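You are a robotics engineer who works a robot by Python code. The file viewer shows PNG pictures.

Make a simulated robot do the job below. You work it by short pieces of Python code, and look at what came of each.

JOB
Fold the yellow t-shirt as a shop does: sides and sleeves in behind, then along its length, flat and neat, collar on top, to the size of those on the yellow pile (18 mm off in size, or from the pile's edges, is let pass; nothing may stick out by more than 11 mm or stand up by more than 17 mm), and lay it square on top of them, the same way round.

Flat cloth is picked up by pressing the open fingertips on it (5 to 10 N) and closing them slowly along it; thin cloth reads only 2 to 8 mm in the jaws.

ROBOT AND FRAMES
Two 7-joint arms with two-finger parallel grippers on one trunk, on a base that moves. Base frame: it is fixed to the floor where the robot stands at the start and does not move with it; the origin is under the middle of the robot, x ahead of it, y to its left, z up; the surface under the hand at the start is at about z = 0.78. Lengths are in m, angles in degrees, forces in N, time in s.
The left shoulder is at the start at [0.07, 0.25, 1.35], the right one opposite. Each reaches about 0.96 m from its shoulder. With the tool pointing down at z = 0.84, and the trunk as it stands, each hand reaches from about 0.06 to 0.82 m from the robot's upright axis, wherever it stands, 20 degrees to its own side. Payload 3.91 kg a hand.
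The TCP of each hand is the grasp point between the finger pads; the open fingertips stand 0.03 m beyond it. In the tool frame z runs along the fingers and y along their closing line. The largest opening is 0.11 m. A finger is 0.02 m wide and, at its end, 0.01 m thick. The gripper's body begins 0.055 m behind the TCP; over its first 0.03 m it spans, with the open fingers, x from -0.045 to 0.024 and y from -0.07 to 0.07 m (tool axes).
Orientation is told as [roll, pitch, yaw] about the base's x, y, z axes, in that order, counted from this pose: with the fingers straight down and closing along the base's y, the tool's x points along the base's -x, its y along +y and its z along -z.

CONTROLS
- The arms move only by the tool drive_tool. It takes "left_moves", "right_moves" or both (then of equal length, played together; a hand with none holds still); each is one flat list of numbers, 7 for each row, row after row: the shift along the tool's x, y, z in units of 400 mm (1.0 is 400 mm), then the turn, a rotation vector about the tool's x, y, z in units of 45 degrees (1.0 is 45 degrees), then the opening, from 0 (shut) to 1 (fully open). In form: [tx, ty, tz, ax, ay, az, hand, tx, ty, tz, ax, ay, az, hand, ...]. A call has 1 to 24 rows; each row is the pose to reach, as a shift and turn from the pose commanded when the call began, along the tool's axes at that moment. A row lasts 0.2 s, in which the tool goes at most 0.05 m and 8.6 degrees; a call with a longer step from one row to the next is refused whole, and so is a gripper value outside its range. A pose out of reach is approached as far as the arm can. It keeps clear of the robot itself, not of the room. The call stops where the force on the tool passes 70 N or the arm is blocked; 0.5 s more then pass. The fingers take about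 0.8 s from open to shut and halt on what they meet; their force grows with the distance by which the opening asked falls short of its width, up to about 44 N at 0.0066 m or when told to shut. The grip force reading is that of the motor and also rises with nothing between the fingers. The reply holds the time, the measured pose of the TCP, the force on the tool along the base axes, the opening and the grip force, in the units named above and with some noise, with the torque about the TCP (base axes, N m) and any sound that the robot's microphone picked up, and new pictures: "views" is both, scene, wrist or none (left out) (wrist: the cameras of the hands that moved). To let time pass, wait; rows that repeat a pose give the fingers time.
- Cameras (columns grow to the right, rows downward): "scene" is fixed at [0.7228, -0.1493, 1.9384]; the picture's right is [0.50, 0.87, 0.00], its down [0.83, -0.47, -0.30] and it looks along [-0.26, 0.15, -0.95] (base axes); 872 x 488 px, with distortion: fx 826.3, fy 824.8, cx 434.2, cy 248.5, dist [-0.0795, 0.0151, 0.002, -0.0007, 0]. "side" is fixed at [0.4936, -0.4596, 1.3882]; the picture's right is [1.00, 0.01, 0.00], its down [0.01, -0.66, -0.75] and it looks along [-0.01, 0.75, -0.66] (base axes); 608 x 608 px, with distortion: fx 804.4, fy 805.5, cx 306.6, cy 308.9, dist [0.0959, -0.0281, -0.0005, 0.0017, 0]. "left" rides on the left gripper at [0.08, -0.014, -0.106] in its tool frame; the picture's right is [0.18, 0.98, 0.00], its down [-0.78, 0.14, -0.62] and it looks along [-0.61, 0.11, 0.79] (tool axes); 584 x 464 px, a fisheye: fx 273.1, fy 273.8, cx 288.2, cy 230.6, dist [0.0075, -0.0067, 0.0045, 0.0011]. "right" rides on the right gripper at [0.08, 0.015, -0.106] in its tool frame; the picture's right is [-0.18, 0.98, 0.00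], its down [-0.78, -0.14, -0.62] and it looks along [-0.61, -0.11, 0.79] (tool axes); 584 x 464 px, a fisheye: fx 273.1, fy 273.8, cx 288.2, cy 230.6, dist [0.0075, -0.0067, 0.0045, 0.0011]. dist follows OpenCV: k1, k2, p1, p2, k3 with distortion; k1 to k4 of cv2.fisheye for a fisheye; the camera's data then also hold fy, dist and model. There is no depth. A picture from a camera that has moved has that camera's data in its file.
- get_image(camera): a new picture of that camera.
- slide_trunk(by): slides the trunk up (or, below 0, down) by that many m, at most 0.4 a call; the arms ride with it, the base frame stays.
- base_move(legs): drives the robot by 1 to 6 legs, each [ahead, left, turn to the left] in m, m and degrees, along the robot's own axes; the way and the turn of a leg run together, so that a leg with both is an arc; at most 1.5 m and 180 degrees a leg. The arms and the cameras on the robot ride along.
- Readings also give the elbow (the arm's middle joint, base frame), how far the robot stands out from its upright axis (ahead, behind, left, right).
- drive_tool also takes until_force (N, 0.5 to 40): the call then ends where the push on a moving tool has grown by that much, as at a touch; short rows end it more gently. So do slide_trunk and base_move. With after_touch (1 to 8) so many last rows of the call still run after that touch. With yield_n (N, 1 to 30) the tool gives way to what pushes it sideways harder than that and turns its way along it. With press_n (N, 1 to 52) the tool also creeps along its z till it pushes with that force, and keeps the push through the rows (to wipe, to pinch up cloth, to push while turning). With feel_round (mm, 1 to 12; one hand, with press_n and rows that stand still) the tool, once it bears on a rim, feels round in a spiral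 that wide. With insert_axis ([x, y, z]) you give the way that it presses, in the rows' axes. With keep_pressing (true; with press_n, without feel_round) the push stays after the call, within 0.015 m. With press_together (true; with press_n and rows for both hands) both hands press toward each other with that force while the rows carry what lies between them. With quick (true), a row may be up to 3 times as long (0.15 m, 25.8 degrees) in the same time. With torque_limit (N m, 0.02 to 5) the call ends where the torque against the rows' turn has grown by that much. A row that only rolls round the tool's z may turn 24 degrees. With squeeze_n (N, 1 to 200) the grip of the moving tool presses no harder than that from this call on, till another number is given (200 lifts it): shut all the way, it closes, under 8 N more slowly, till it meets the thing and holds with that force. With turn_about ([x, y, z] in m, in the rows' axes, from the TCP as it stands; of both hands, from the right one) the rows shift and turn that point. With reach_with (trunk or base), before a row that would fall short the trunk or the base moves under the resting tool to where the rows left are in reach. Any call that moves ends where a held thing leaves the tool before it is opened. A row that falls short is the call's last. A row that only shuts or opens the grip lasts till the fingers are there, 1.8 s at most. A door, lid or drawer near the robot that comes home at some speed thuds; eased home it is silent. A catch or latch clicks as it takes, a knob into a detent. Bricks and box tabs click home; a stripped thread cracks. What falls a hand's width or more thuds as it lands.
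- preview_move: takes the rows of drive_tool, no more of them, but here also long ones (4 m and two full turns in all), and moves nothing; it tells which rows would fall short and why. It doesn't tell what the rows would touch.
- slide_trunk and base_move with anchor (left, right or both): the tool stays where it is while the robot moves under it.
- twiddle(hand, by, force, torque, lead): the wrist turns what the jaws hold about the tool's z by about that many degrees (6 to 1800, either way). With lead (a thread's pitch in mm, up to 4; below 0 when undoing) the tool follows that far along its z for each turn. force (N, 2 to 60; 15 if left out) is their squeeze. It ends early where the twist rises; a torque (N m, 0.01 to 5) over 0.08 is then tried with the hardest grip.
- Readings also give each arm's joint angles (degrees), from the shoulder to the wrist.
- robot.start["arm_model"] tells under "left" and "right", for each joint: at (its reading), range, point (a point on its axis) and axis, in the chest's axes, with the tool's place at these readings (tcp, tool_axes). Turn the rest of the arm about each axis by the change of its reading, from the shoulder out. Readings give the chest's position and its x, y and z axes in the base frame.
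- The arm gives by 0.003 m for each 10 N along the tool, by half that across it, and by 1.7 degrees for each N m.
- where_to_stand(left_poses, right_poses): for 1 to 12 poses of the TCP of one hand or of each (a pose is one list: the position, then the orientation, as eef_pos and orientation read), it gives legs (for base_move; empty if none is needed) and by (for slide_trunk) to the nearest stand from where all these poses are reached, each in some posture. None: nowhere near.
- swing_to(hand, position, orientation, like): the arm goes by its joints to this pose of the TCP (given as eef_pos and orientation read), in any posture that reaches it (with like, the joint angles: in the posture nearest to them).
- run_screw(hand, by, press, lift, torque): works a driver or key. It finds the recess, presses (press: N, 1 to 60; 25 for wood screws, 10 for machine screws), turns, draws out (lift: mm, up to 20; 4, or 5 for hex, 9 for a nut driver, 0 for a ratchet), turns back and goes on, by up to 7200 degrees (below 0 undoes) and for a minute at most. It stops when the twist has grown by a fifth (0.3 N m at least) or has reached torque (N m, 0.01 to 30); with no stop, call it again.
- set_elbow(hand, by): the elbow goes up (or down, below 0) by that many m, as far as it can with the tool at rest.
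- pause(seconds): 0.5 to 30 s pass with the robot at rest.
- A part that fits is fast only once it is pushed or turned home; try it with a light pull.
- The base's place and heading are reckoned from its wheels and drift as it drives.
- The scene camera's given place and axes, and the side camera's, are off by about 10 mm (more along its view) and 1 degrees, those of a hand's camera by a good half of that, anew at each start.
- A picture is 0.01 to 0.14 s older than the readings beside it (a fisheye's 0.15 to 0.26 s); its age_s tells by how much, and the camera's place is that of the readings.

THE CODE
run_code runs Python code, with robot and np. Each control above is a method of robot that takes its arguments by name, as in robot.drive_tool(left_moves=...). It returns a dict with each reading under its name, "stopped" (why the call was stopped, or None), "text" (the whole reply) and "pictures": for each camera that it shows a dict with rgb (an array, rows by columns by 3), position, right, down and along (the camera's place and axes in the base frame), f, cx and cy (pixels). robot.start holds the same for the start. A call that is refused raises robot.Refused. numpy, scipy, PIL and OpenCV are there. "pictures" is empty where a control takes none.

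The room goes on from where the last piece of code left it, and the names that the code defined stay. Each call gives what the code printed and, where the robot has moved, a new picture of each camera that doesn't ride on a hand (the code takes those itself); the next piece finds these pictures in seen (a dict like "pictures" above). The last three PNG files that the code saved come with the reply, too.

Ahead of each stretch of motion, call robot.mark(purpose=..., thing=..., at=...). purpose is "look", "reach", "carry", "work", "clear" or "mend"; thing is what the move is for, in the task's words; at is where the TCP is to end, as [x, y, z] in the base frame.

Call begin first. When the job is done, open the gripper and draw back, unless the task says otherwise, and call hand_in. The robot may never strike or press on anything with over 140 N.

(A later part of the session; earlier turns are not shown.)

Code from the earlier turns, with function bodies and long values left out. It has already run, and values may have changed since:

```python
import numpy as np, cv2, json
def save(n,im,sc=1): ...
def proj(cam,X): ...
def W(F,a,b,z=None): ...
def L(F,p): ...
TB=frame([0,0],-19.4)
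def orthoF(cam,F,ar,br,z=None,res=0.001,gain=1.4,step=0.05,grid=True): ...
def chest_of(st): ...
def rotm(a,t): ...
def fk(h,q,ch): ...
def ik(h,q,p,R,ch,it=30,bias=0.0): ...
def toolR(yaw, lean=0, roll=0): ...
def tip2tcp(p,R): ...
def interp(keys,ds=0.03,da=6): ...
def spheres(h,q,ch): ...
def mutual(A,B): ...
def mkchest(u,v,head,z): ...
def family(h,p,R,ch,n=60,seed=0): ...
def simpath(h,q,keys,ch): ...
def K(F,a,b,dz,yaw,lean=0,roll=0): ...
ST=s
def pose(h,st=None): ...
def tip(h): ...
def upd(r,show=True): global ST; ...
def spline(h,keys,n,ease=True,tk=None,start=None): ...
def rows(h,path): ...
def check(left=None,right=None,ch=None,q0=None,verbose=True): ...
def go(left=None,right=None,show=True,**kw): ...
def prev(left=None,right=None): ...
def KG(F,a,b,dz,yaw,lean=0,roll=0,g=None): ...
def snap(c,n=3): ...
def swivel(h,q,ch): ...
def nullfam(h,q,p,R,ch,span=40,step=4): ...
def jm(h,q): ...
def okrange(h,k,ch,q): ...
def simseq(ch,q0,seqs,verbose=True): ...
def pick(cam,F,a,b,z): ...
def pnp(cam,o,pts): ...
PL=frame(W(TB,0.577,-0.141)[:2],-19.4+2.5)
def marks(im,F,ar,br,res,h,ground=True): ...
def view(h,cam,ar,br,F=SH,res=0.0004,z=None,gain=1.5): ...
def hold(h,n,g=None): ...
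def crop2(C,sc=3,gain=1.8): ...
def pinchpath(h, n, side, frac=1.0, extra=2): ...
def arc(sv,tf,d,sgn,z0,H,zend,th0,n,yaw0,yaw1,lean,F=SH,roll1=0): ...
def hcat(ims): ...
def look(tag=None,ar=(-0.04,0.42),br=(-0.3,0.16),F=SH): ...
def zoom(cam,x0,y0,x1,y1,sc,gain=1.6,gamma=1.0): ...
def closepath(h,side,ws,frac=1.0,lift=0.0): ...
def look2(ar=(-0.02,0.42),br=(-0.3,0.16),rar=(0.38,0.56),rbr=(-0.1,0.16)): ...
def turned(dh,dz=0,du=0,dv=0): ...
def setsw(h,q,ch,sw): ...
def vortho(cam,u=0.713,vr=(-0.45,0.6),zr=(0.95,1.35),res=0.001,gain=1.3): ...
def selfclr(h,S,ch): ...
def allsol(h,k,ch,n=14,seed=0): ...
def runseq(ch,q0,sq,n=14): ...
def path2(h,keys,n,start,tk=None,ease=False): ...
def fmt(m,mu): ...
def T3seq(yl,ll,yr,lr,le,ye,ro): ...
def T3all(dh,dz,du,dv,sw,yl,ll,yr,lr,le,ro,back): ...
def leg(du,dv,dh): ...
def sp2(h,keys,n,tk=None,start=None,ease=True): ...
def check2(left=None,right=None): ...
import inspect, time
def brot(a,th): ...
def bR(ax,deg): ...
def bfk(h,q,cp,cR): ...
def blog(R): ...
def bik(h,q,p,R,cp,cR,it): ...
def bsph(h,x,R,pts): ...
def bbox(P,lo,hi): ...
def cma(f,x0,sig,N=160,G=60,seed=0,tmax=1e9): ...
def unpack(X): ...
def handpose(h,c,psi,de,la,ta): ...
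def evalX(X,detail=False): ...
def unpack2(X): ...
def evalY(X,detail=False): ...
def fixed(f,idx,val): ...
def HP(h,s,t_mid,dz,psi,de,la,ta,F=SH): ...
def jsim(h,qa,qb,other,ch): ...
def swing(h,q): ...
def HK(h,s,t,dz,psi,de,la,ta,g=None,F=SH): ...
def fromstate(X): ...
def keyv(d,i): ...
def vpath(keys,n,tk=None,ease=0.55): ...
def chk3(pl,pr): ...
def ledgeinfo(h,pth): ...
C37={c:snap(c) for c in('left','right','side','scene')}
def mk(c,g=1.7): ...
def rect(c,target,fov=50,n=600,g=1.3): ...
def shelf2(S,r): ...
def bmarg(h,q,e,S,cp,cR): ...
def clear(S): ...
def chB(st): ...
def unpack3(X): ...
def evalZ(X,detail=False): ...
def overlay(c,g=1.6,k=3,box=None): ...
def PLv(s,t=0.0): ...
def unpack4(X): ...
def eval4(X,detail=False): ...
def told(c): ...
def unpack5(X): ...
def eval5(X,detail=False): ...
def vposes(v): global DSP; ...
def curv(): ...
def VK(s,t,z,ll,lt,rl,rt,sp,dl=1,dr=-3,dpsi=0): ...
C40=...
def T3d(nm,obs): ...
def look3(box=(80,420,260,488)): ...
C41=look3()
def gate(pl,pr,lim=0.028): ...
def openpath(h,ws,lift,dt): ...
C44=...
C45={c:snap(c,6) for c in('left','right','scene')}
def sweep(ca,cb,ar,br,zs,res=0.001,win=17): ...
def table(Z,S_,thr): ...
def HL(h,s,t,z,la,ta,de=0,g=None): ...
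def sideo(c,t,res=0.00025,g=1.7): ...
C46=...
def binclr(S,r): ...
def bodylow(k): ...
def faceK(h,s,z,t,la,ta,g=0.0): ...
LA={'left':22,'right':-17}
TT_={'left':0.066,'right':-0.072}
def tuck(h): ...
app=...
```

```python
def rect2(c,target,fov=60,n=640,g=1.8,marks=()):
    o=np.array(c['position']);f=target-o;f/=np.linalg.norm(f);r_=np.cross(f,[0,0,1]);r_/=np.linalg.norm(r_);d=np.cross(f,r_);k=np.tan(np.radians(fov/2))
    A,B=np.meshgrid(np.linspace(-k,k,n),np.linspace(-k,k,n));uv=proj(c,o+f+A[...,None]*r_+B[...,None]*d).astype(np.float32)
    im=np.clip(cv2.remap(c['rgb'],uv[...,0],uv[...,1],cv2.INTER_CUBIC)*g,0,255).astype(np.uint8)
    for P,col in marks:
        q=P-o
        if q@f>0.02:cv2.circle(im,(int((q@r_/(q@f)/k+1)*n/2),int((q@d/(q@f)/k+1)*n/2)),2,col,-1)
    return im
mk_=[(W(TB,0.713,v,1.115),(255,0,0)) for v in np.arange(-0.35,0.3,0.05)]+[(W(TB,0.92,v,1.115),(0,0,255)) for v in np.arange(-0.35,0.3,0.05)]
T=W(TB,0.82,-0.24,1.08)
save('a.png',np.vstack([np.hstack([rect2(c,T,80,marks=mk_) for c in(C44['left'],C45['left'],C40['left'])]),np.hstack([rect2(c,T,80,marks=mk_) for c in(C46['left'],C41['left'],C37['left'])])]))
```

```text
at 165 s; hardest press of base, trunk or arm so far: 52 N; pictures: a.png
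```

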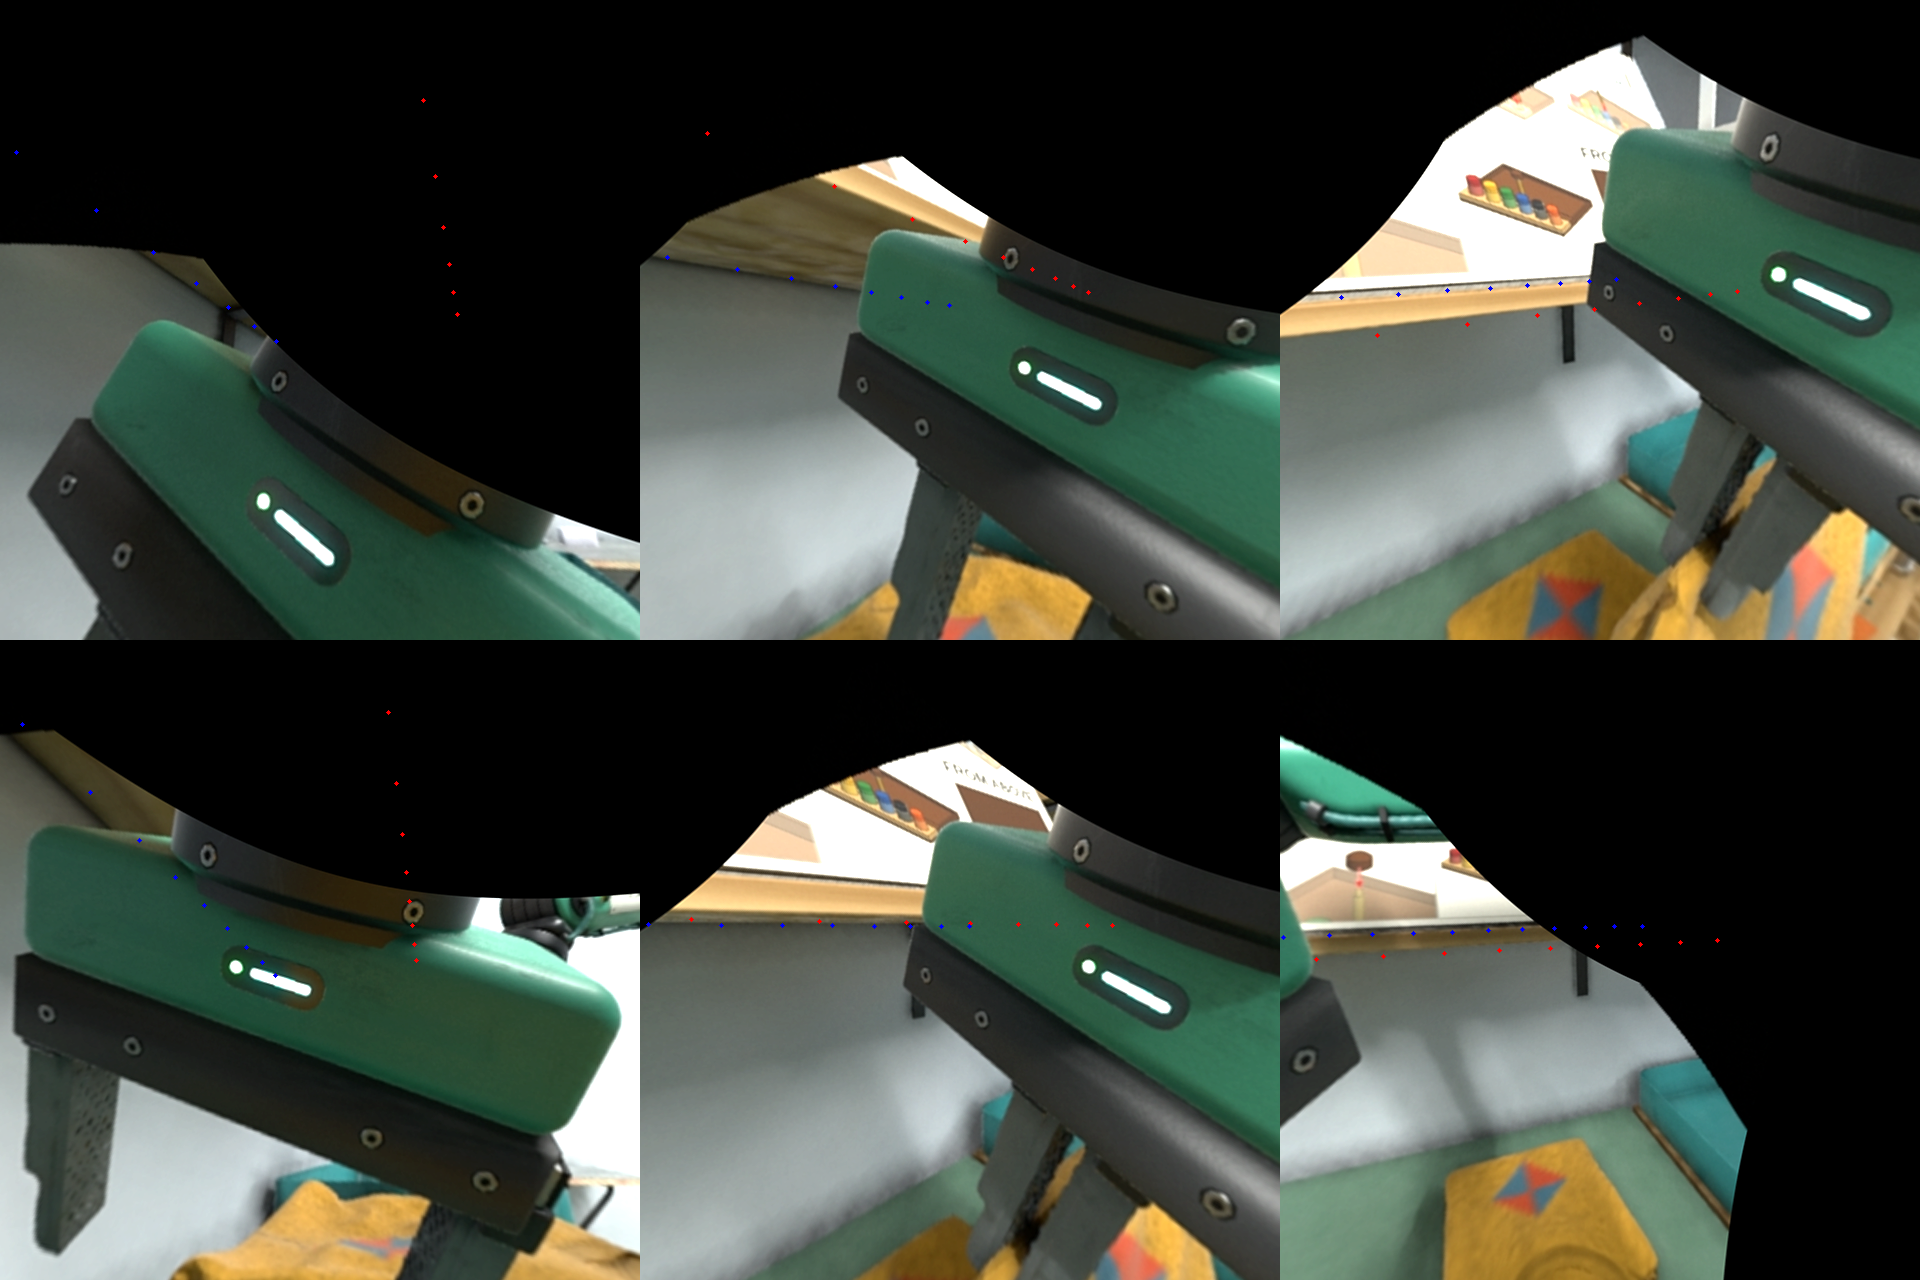

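```python
robot.mark(purpose='reach',thing='overhanging fold end of the yellow t-shirt',at=[float(v) for v in tuck('left')[0][0]])
upd(robot.slide_trunk(by=-0.18,anchor='both'))
pl=sp2('left',app['left'],13,tk=[0,0.4,0.7,1]);pr=sp2('right',app['right'],13,tk=[0,0.36,0.7,1])
chk3(pl,pr);ledgeinfo('left',pl);ledgeinfo('right',pr);print('body',min(bodylow(k) for k in pl),min(bodylow(k) for k in pr))
print('tips',[np.round([*L(PL,k[0]+0.03*k[1][:,2]),(k[0]+0.03*k[1][:,2])[2]],3).tolist() for k in pl[::2]]);print([np.round([*L(PL,k[0]+0.03*k[1][:,2]),(k[0]+0.03*k[1][:,2])[2]],3).tolist() for k in pr[6:]])
prev(pl,pr)
```

```text
t 168.6 stopped None chest [0.0168, 0.0723, 1.0527]
  left tip SH [ 0.4723 -0.201 ] dz 0.0755 [25.0, -37.3, -110.4] F [0.2, 0.1, -0.2] w 0.1003 0.1 q [87.9, 28.6, -92.6, 79.1, 82.9, -42.4, -20.7] clr [0.045 0.034 0.103]
  right tip SH [ 0.3218 -0.447 ] dz 0.1598 [-25.4, -6.4, 73.0] F [-0.2, -0.6, -0.8] w 0.0341 0.1 q [110.7, 46.5, -106.8, 95.9, -87.4, 63.2, 130.5] clr [0.658 0.048 0.136]
  mutual 0.258
   ['hardest press of base, trunk or arm so far: 52 N', 'stops so far: 2']
left step 0.014 2.6 err 0.000 wall/ledge/table [0.051 0.026 0.097] q [ 91.   9. -99.  55.  76. -46. -32.]
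right step 0.035 4.7 err 0.000 wall/ledge/table [0.658 0.019 0.061] q [ 90.  21. -96.  47. -74.  48.  95.]
mutual 0.113
   left jm 31 el 54 self 0.073 dq 3
   right jm 40 el 47 self 0.069 dq 7
   side cam 0.216
left 13:0.035 13:0.035 13:0.034 12:0.033 12:0.031 12:0.030 12:0.029 12:0.028 12:0.028 12:0.027 12:0.027 12:0.026 12:0.027
right 16:0.046 16:0.048 16:0.051 16:0.055 16:0.061 13:0.047 13:0.028 13:0.022 13:0.022 13:0.019 13:0.019 12:0.019 12:0.019
body 0.8660902150752985 0.8750705465264296
tips [[0.22, 0.138, 0.851], [0.238, 0.137, 0.851], [0.258, 0.13, 0.85], [0.277, 0.116, 0.849], [0.29, 0.096, 0.848], [0.288, 0.078, 0.847], [0.281, 0.066, 0.846]]
[[0.223, -0.089, 0.888], [0.252, -0.083, 0.884], [0.266, -0.079, 0.879], [0.274, -0.076, 0.871], [0.279, -0.074, 0.864], [0.281, -0.073, 0.857], [0.281, -0.072, 0.852]]
every row is in reach
at 169 s; hardest press of base, trunk or arm so far: 52 N; pictures: scene, side
```

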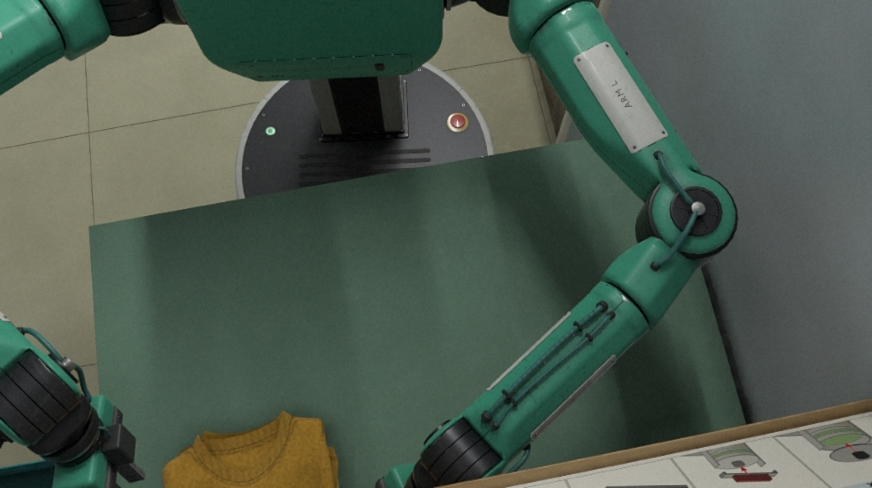

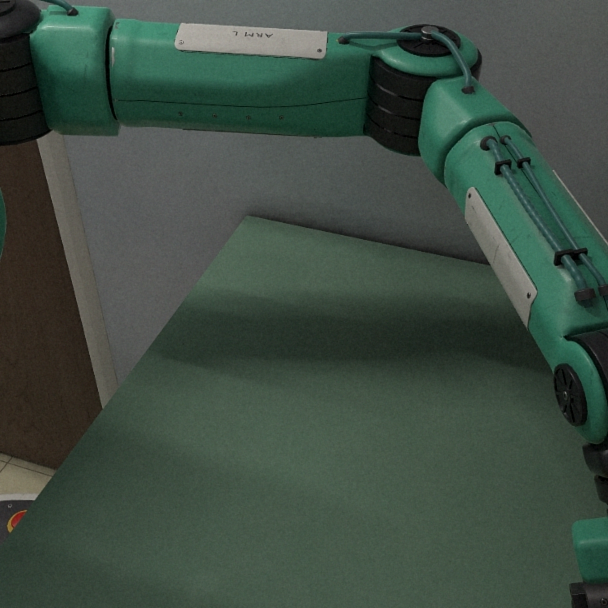

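```python
go(pl,pr)
def look4():
    time.sleep(0.6)
    C={c:snap(c,4) for c in('left','right','scene')}
    save('a.png',np.clip(np.hstack([C['left']['rgb'][90:330,30:380],C['right']['rgb'][90:330,200:550]])*1.9,0,255).astype(np.uint8),2.75)
    save('b.png',np.vstack([sideo(C['left'],0.09,g=1.9),sideo(C['right'],-0.098,g=2.3)]))
    save('c.png',orthoF(told(C['scene']),PL,(-0.04,0.12),(-0.14,0.14),z=0.828,res=0.0003,step=0.01,gain=1.9))
    print([(np.round(L(PL,C[c]['position']),3).tolist(),round(float(C[c]['position'][2]),3)) for c in('left','right')],[np.round([*L(PL,tip(h)),tip(h)[2]],3).tolist() for h in('left','right')])
    return C
C47=look4()
```

```text
t 171.6 stopped None chest [0.0174, 0.0718, 1.0522]
  left tip SH [ 0.5353 -0.2762] dz 0.0699 [37.2, -17.8, -120.4] F [0.2, 0.1, -0.1] w 0.0 34.0 q [90.7, 9.7, -98.0, 56.6, 75.0, -46.7, -31.0] clr [0.164 0.025 0.099]
  right tip SH [ 0.53   -0.4134] dz 0.0752 [-36.3, -13.9, 83.2] F [-0.3, -0.9, -0.7] w 0.0 33.6 q [89.8, 22.5, -94.4, 49.4, -77.2, 48.8, 96.1] clr [0.658 0.018 0.063]
  mutual 0.111
   ["left joints allow a turn about the tool's z of: [140.0, -210.0]", "right joints allow a turn about the tool's z of: [80.0, -260.0]", 'hardest press of base, trunk or arm so far: 52 N', 'stops so far: 2']
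[([0.21, 0.193], 0.917), ([0.209, -0.178], 0.93)] [[0.281, 0.065, 0.846], [0.281, -0.073, 0.851]]
at 172 s; hardest press of base, trunk or arm so far: 52 N; pictures: scene, side, a.png, b.png, c.png
```

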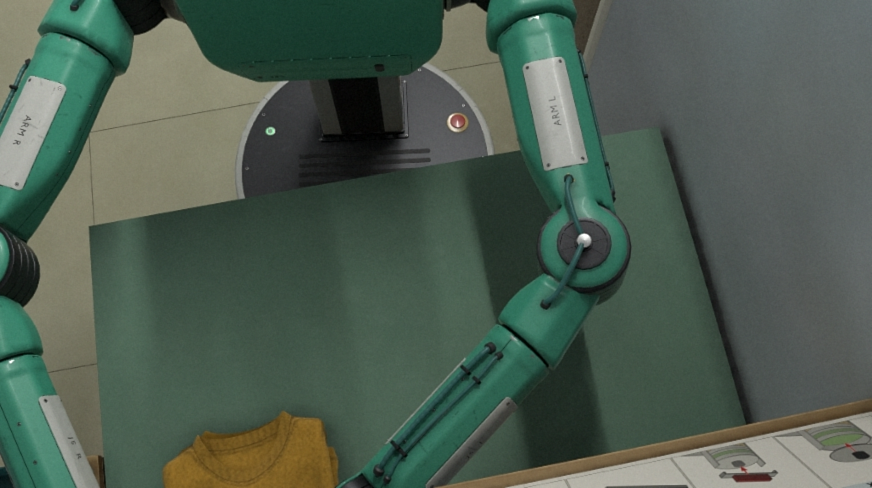

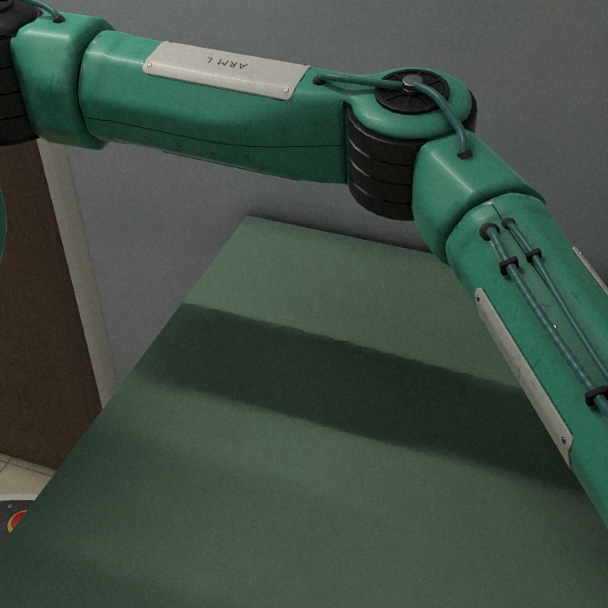

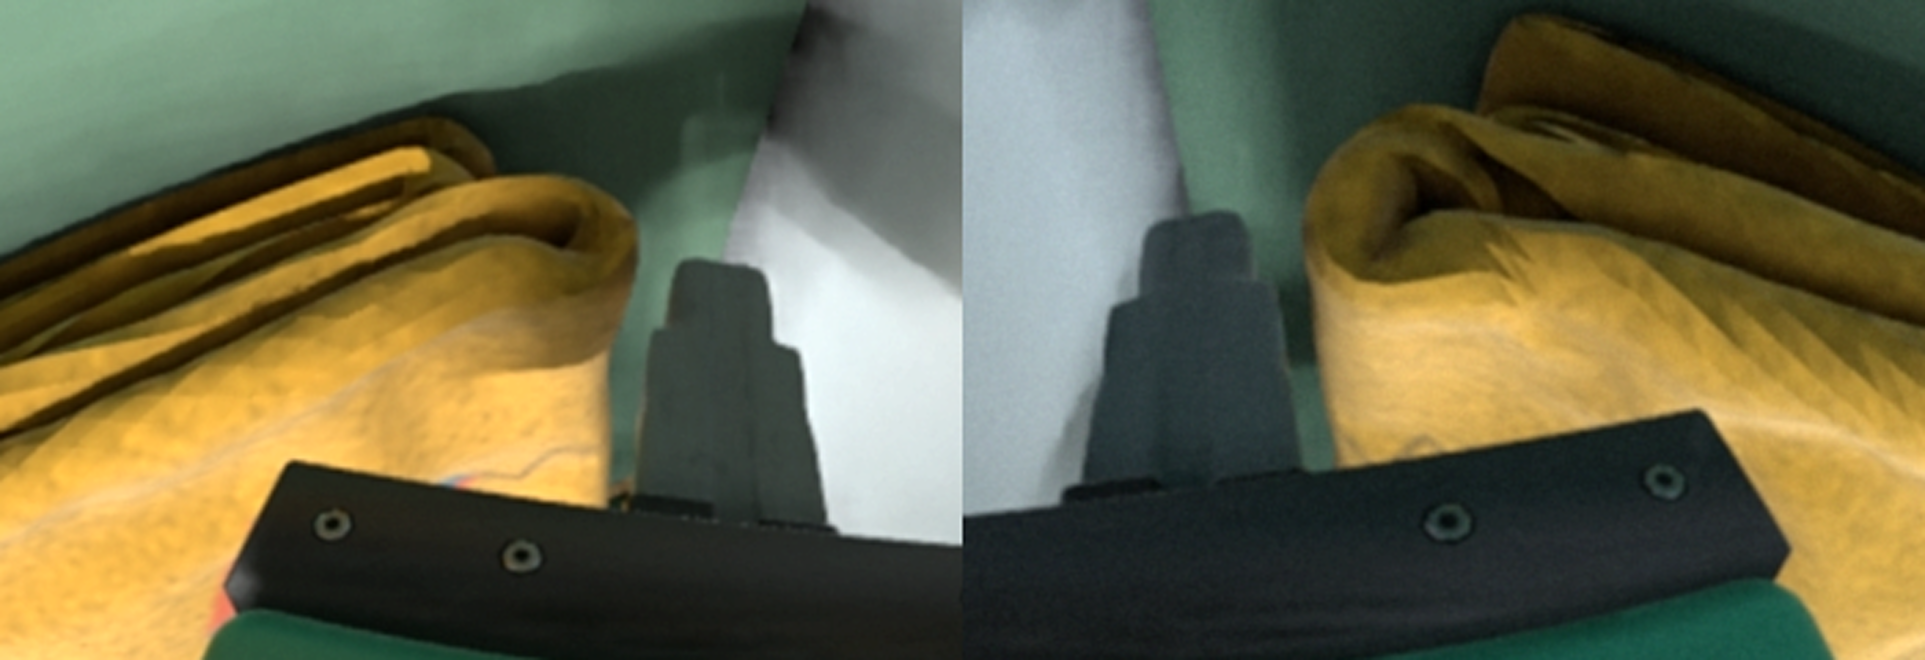

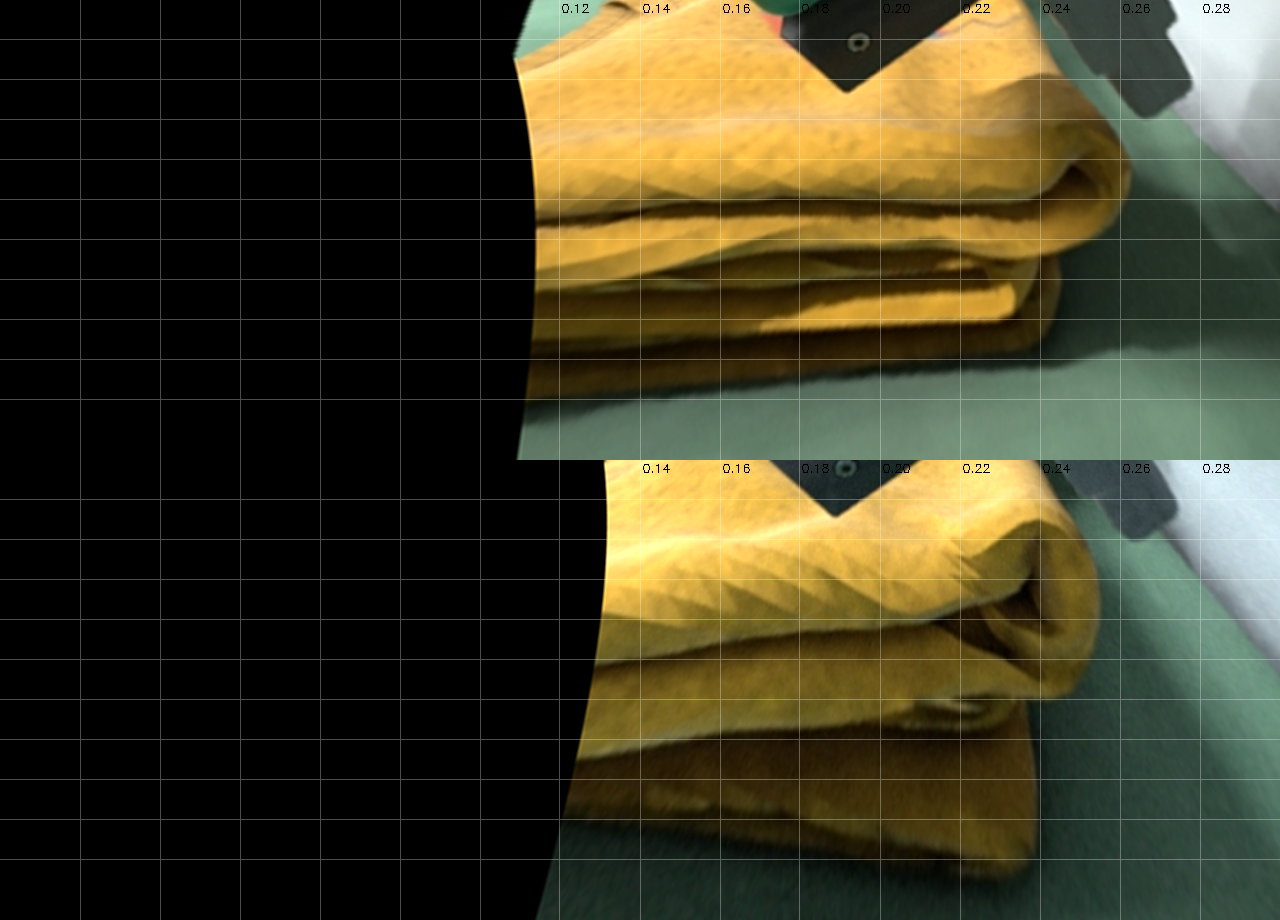

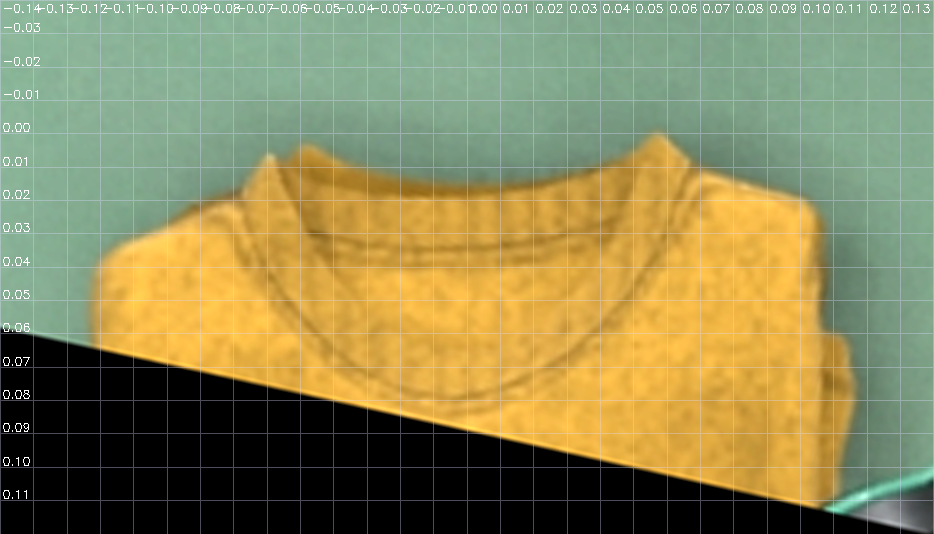

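```python
def tk2(h,s,z,ta): return faceK(h,s,z+(0 if h=='left' else 0.004),TT_[h],LA[h],ta)
pl,pr=[sp2(h,[tk2(h,0.264,0.829,31),tk2(h,0.256,0.818,26)],7) for h in('left','right')]
chk3(pl,pr);print('body',min(bodylow(k) for k in pl),min(bodylow(k) for k in pr))
if gate(pl,pr,0.012):
    robot.mark(purpose='work',thing='tuck the fold end of the yellow t-shirt back to the edge of the pile',at=[float(v) for v in pl[-1][0]])
    go(pl,pr);C48=look4()
```

```text
left step 0.004 1.7 err 0.000 wall/ledge/table [0.164 0.028 0.086] q [ 88.   8. -95.  51.  84. -52. -38.]
right step 0.005 1.7 err 0.000 wall/ledge/table [0.658 0.021 0.047] q [ 89.  18. -94.  41. -74.  58.  94.]
mutual 0.112
   left jm 30 el 50 self 0.071 dq 1
   right jm 39 el 41 self 0.090 dq 1
   side cam 0.304
body 0.8579896220422301 0.8652597160167862
shelf 0.021 joint margin 31
t 174.1 stopped None chest [0.0176, 0.0718, 1.0522]
  left tip SH [ 0.5207 -0.2742] dz 0.0465 [28.0, -19.6, -116.9] F [0.8, -0.4, 0.5] w 0.0 33.7 q [88.5, 8.5, -94.8, 52.7, 82.6, -52.2, -36.4] clr [0.164 0.032 0.089]
  right tip SH [ 0.5142 -0.413 ] dz 0.0509 [-26.9, -15.2, 80.5] F [0.6, -0.4, 0.1] w 0.0 34.4 q [89.2, 19.7, -94.7, 43.9, -74.2, 57.6, 95.2] clr [0.658 0.023 0.05 ]
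  mutual 0.113
   ["left joints allow a turn about the tool's z of: [130.0, -210.0]", "right joints allow a turn about the tool's z of: [80.0, -260.0]", 'hardest press of base, trunk or arm so far: 52 N', 'stops so far: 2']
[([0.206, 0.194], 0.904), ([0.206, -0.178], 0.916)] [[0.266, 0.066, 0.822], [0.265, -0.073, 0.827]]
at 174 s; hardest press of base, trunk or arm so far: 52 N; pictures: scene, side, a.png, b.png, c.png
```

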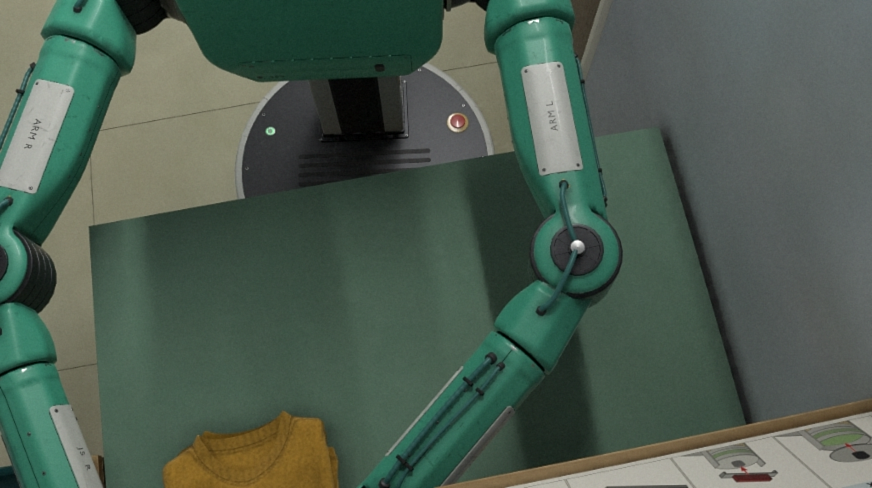

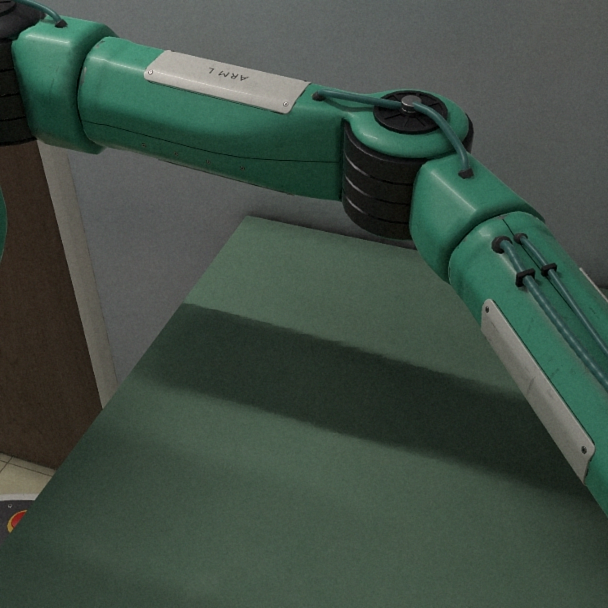

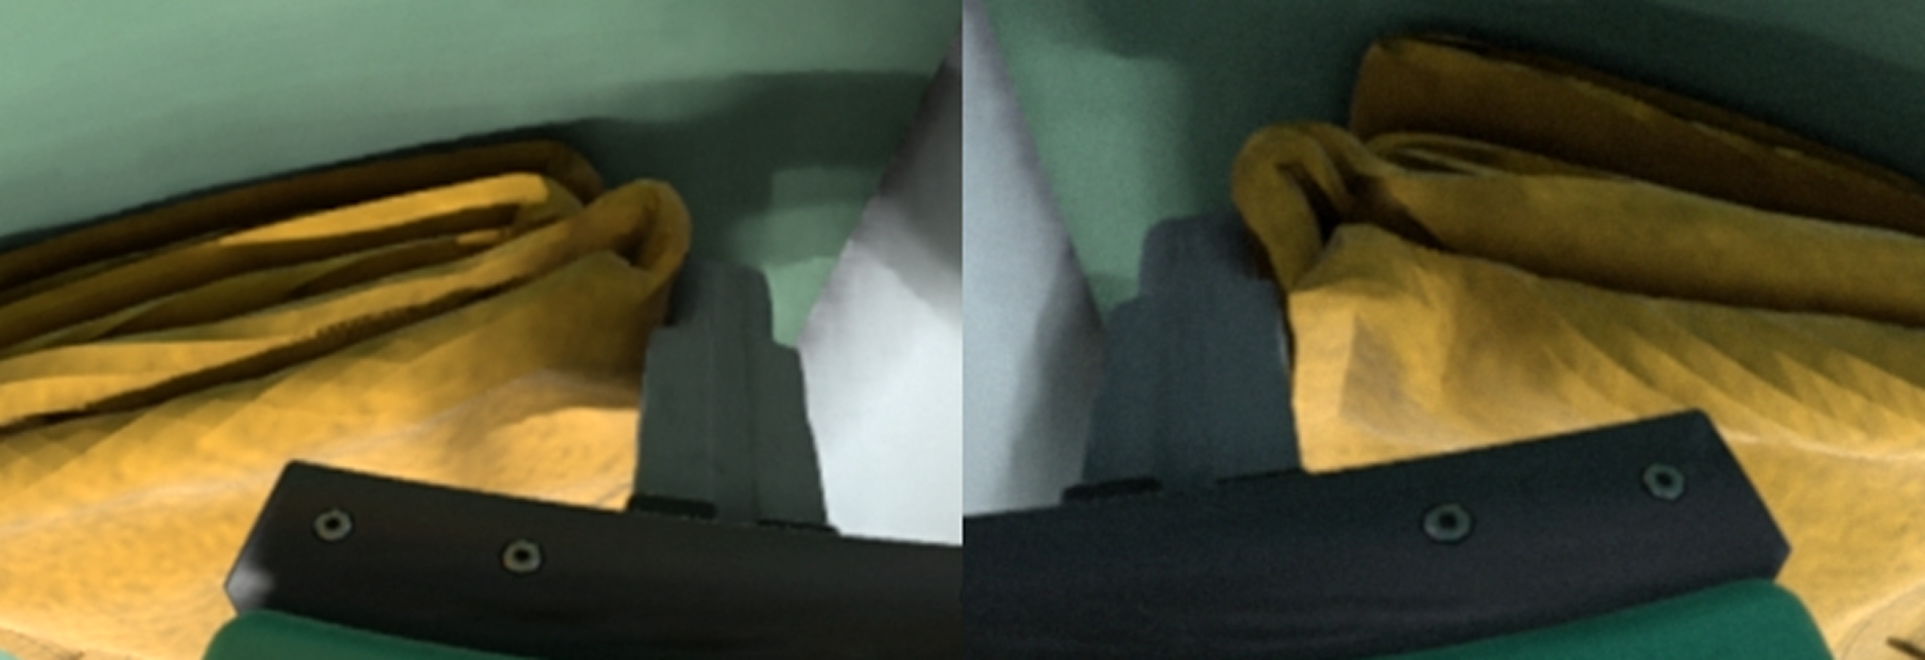

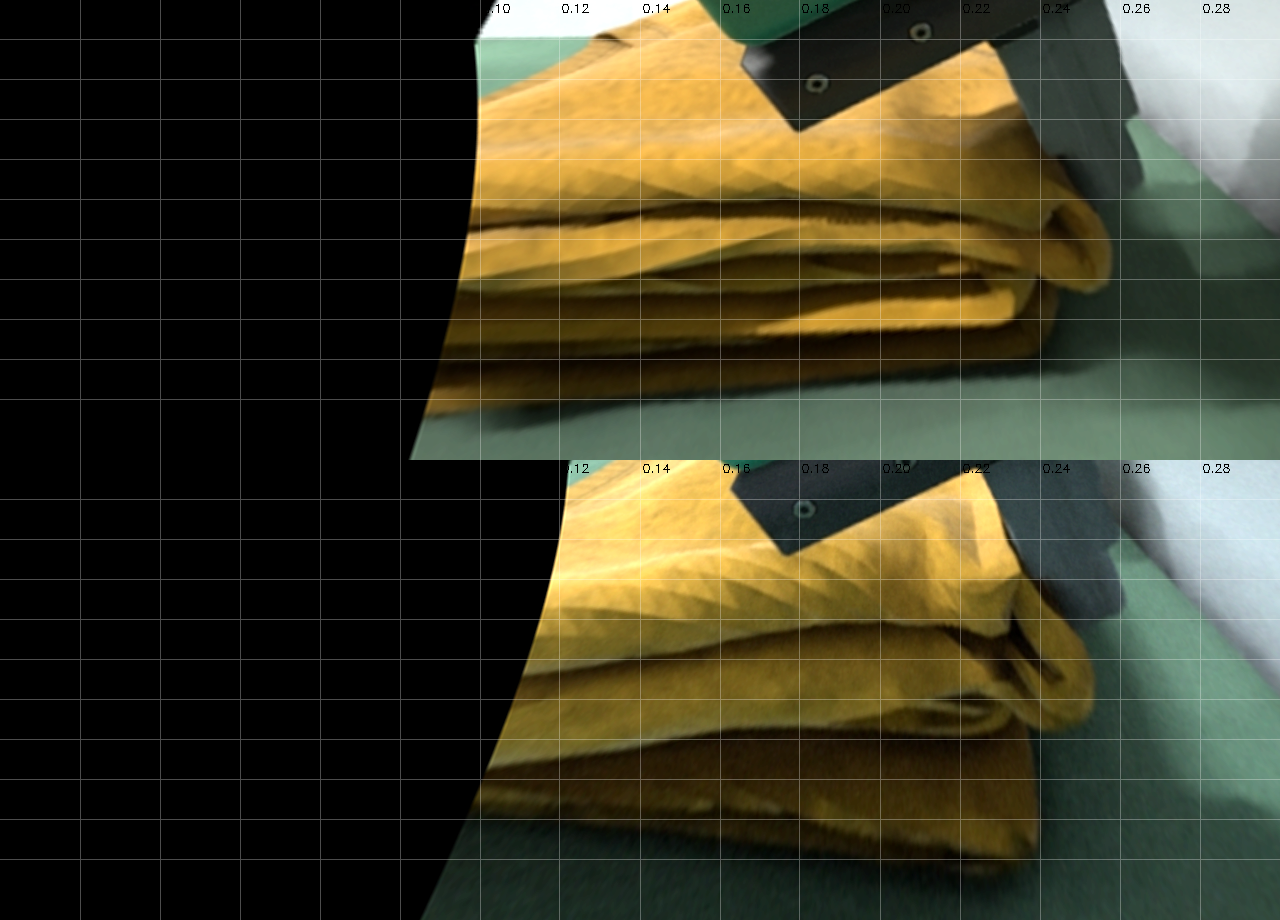

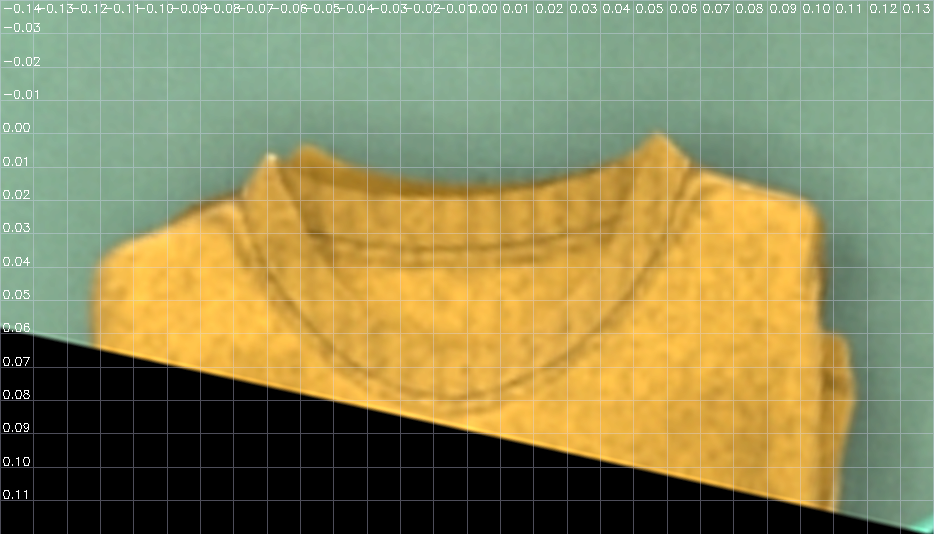

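```python
pl,pr=[sp2(h,[tk2(h,0.252,0.805,20)],5) for h in('left','right')]
chk3(pl,pr);print('body',min(bodylow(k) for k in pl),min(bodylow(k) for k in pr))
if gate(pl,pr,0.012):
    go(pl,pr);C49=look4()
```

```text
left step 0.003 1.6 err 0.000 wall/ledge/table [0.164 0.036 0.08 ] q [ 87.   5. -92.  45.  89. -56. -44.]
right step 0.003 1.5 err 0.000 wall/ledge/table [0.658 0.026 0.039] q [ 88.  14. -94.  32. -71.  65.  90.]
mutual 0.113
   left jm 28 el 44 self 0.067 dq 1
   right jm 30 el 32 self 0.082 dq 2
   side cam 0.308
body 0.8537290681172897 0.861147963903059
shelf 0.026 joint margin 28
t 175.8 stopped None chest [0.0176, 0.0721, 1.0522]
  left tip SH [ 0.5159 -0.2746] dz 0.0336 [21.0, -20.8, -114.4] F [1.5, 0.0, 1.9] w 0.0 33.6 q [86.8, 6.2, -91.7, 46.4, 88.4, -56.8, -42.2] clr [0.163 0.037 0.084]
  right tip SH [ 0.5117 -0.4119] dz 0.0367 [-21.0, -16.0, 79.0] F [0.9, -1.2, 0.5] w 0.0 34.2 q [88.3, 15.2, -94.2, 35.0, -71.9, 64.1, 91.7] clr [0.658 0.028 0.043]
  mutual 0.112
   ["left joints allow a turn about the tool's z of: [120.0, -210.0]", "right joints allow a turn about the tool's z of: [80.0, -260.0]", 'hardest press of base, trunk or arm so far: 52 N', 'stops so far: 2']
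[([0.211, 0.193], 0.897), ([0.213, -0.178], 0.907)] [[0.261, 0.066, 0.809], [0.262, -0.072, 0.812]]
at 176 s; hardest press of base, trunk or arm so far: 52 N; pictures: scene, side, a.png, b.png, c.png
```

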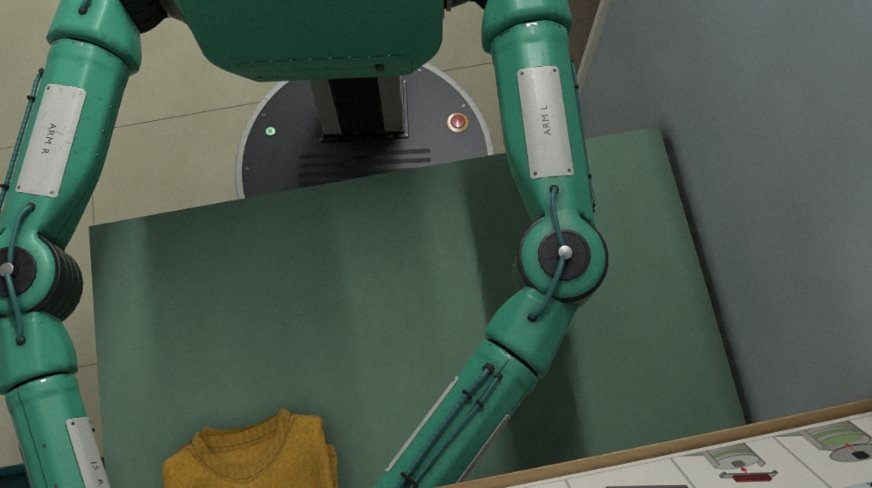

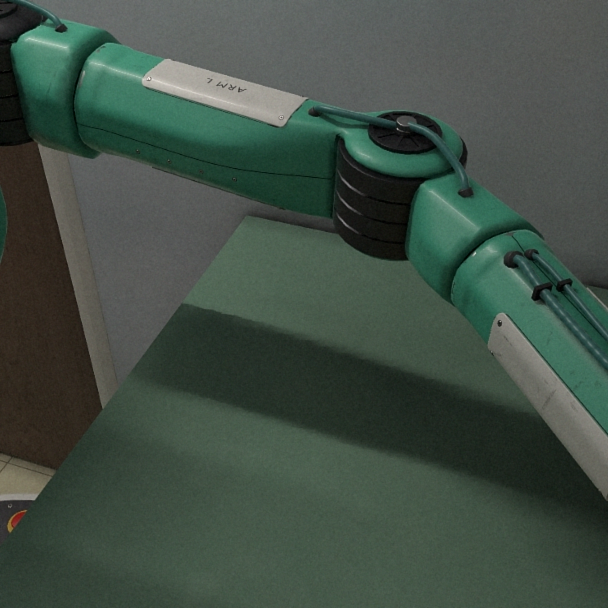

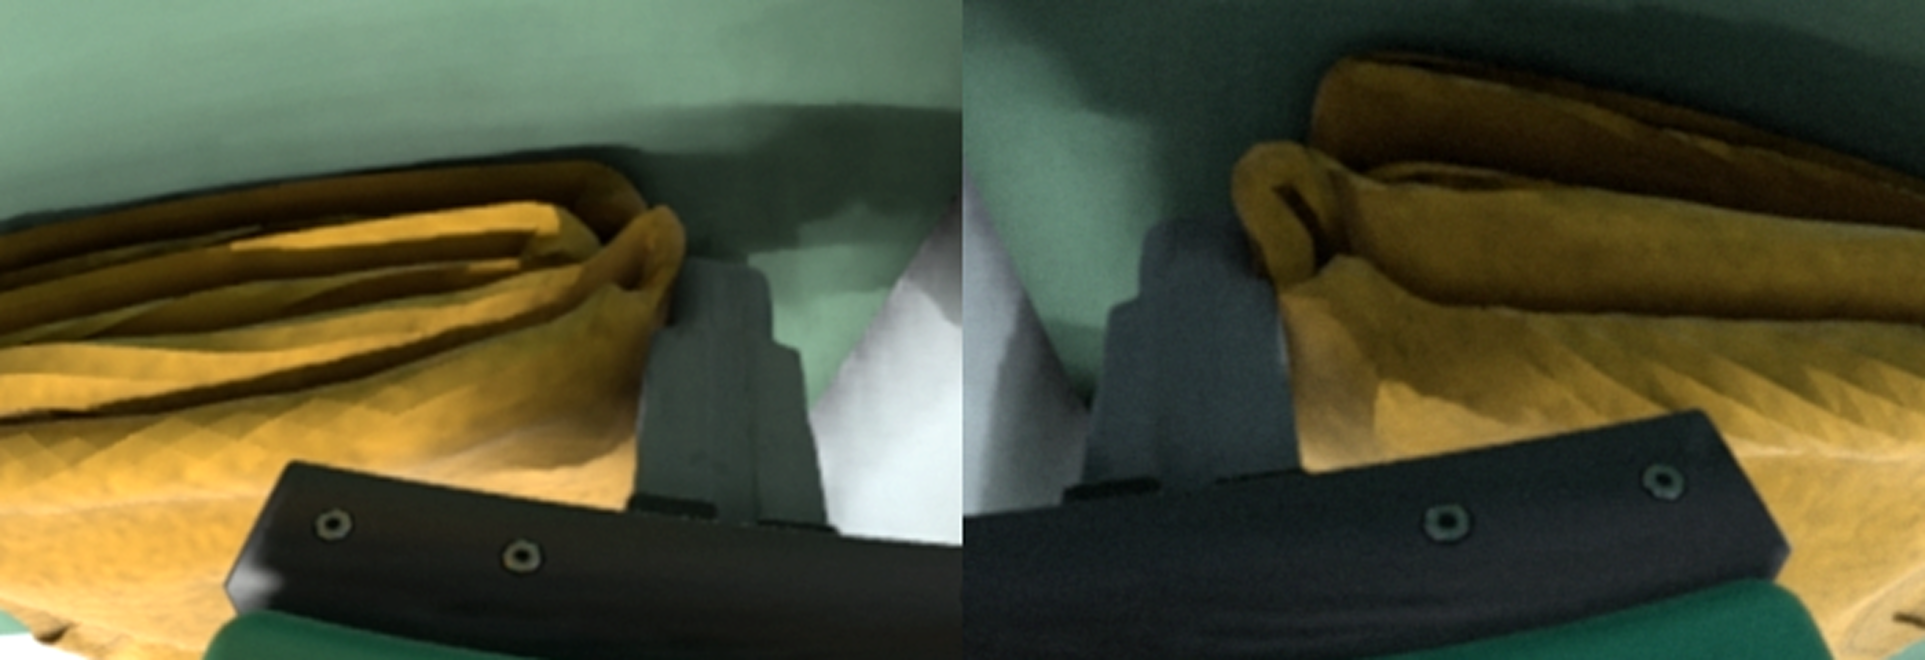

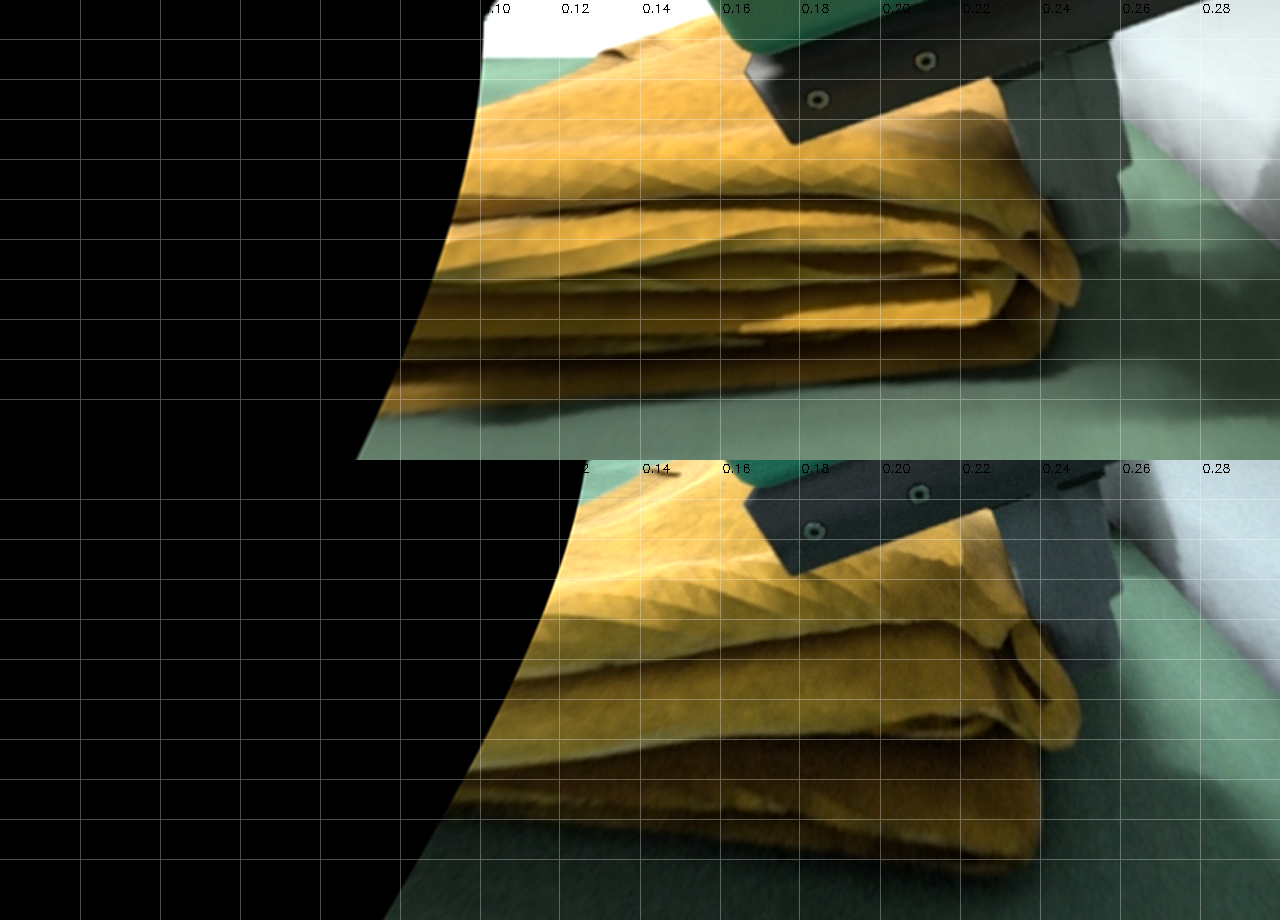

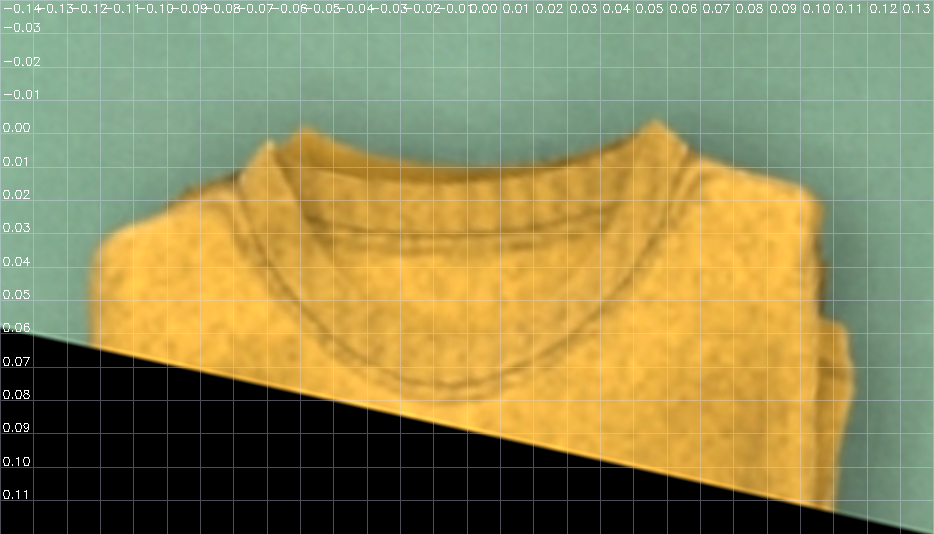

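```python
pl,pr=[sp2(h,[tk2(h,0.266,0.812,26),tk2(h,0.274,0.826,31)],6) for h in('left','right')]
chk3(pl,pr);print('body',min(bodylow(k) for k in pl),min(bodylow(k) for k in pr))
if gate(pl,pr,0.012):
    robot.mark(purpose='clear',thing='fold end of the yellow t-shirt',at=[float(v) for v in pl[-1][0]])
    go(pl,pr);C50=look4()
```

```text
left step 0.006 2.7 err 0.000 wall/ledge/table [0.163 0.034 0.08 ] q [ 88.   7. -95.  50.  80. -49. -37.]
right step 0.005 2.4 err 0.000 wall/ledge/table [0.658 0.026 0.039] q [ 88.  18. -94.  41. -74.  54.  92.]
mutual 0.112
   left jm 28 el 44 self 0.067 dq 2
   right jm 30 el 32 self 0.082 dq 2
   side cam 0.309
body 0.8519896220422302 0.8592441490104081
shelf 0.026 joint margin 29
t 177.4 stopped None chest [0.0177, 0.0718, 1.0531]
  left tip SH [ 0.5384 -0.2752] dz 0.0545 [33.1, -18.4, -118.6] F [0.3, -0.3, -0.4] w 0.0 33.6 q [89.9, 7.9, -98.1, 51.8, 80.9, -48.0, -35.6] clr [0.164 0.03  0.091]
  right tip SH [ 0.5317 -0.413 ] dz 0.0588 [-31.7, -14.4, 82.0] F [-0.1, -0.2, -0.8] w 0.0 33.6 q [89.5, 19.1, -95.8, 42.9, -73.3, 52.8, 93.1] clr [0.658 0.022 0.054]
  mutual 0.111
   ["left joints allow a turn about the tool's z of: [130.0, -210.0]", "right joints allow a turn about the tool's z of: [80.0, -260.0]", 'hardest press of base, trunk or arm so far: 52 N', 'stops so far: 2']
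[([0.217, 0.193], 0.907), ([0.217, -0.178], 0.919)] [[0.284, 0.066, 0.83], [0.282, -0.072, 0.835]]
at 177 s; hardest press of base, trunk or arm so far: 52 N; pictures: scene, side, a.png, b.png, c.png
```

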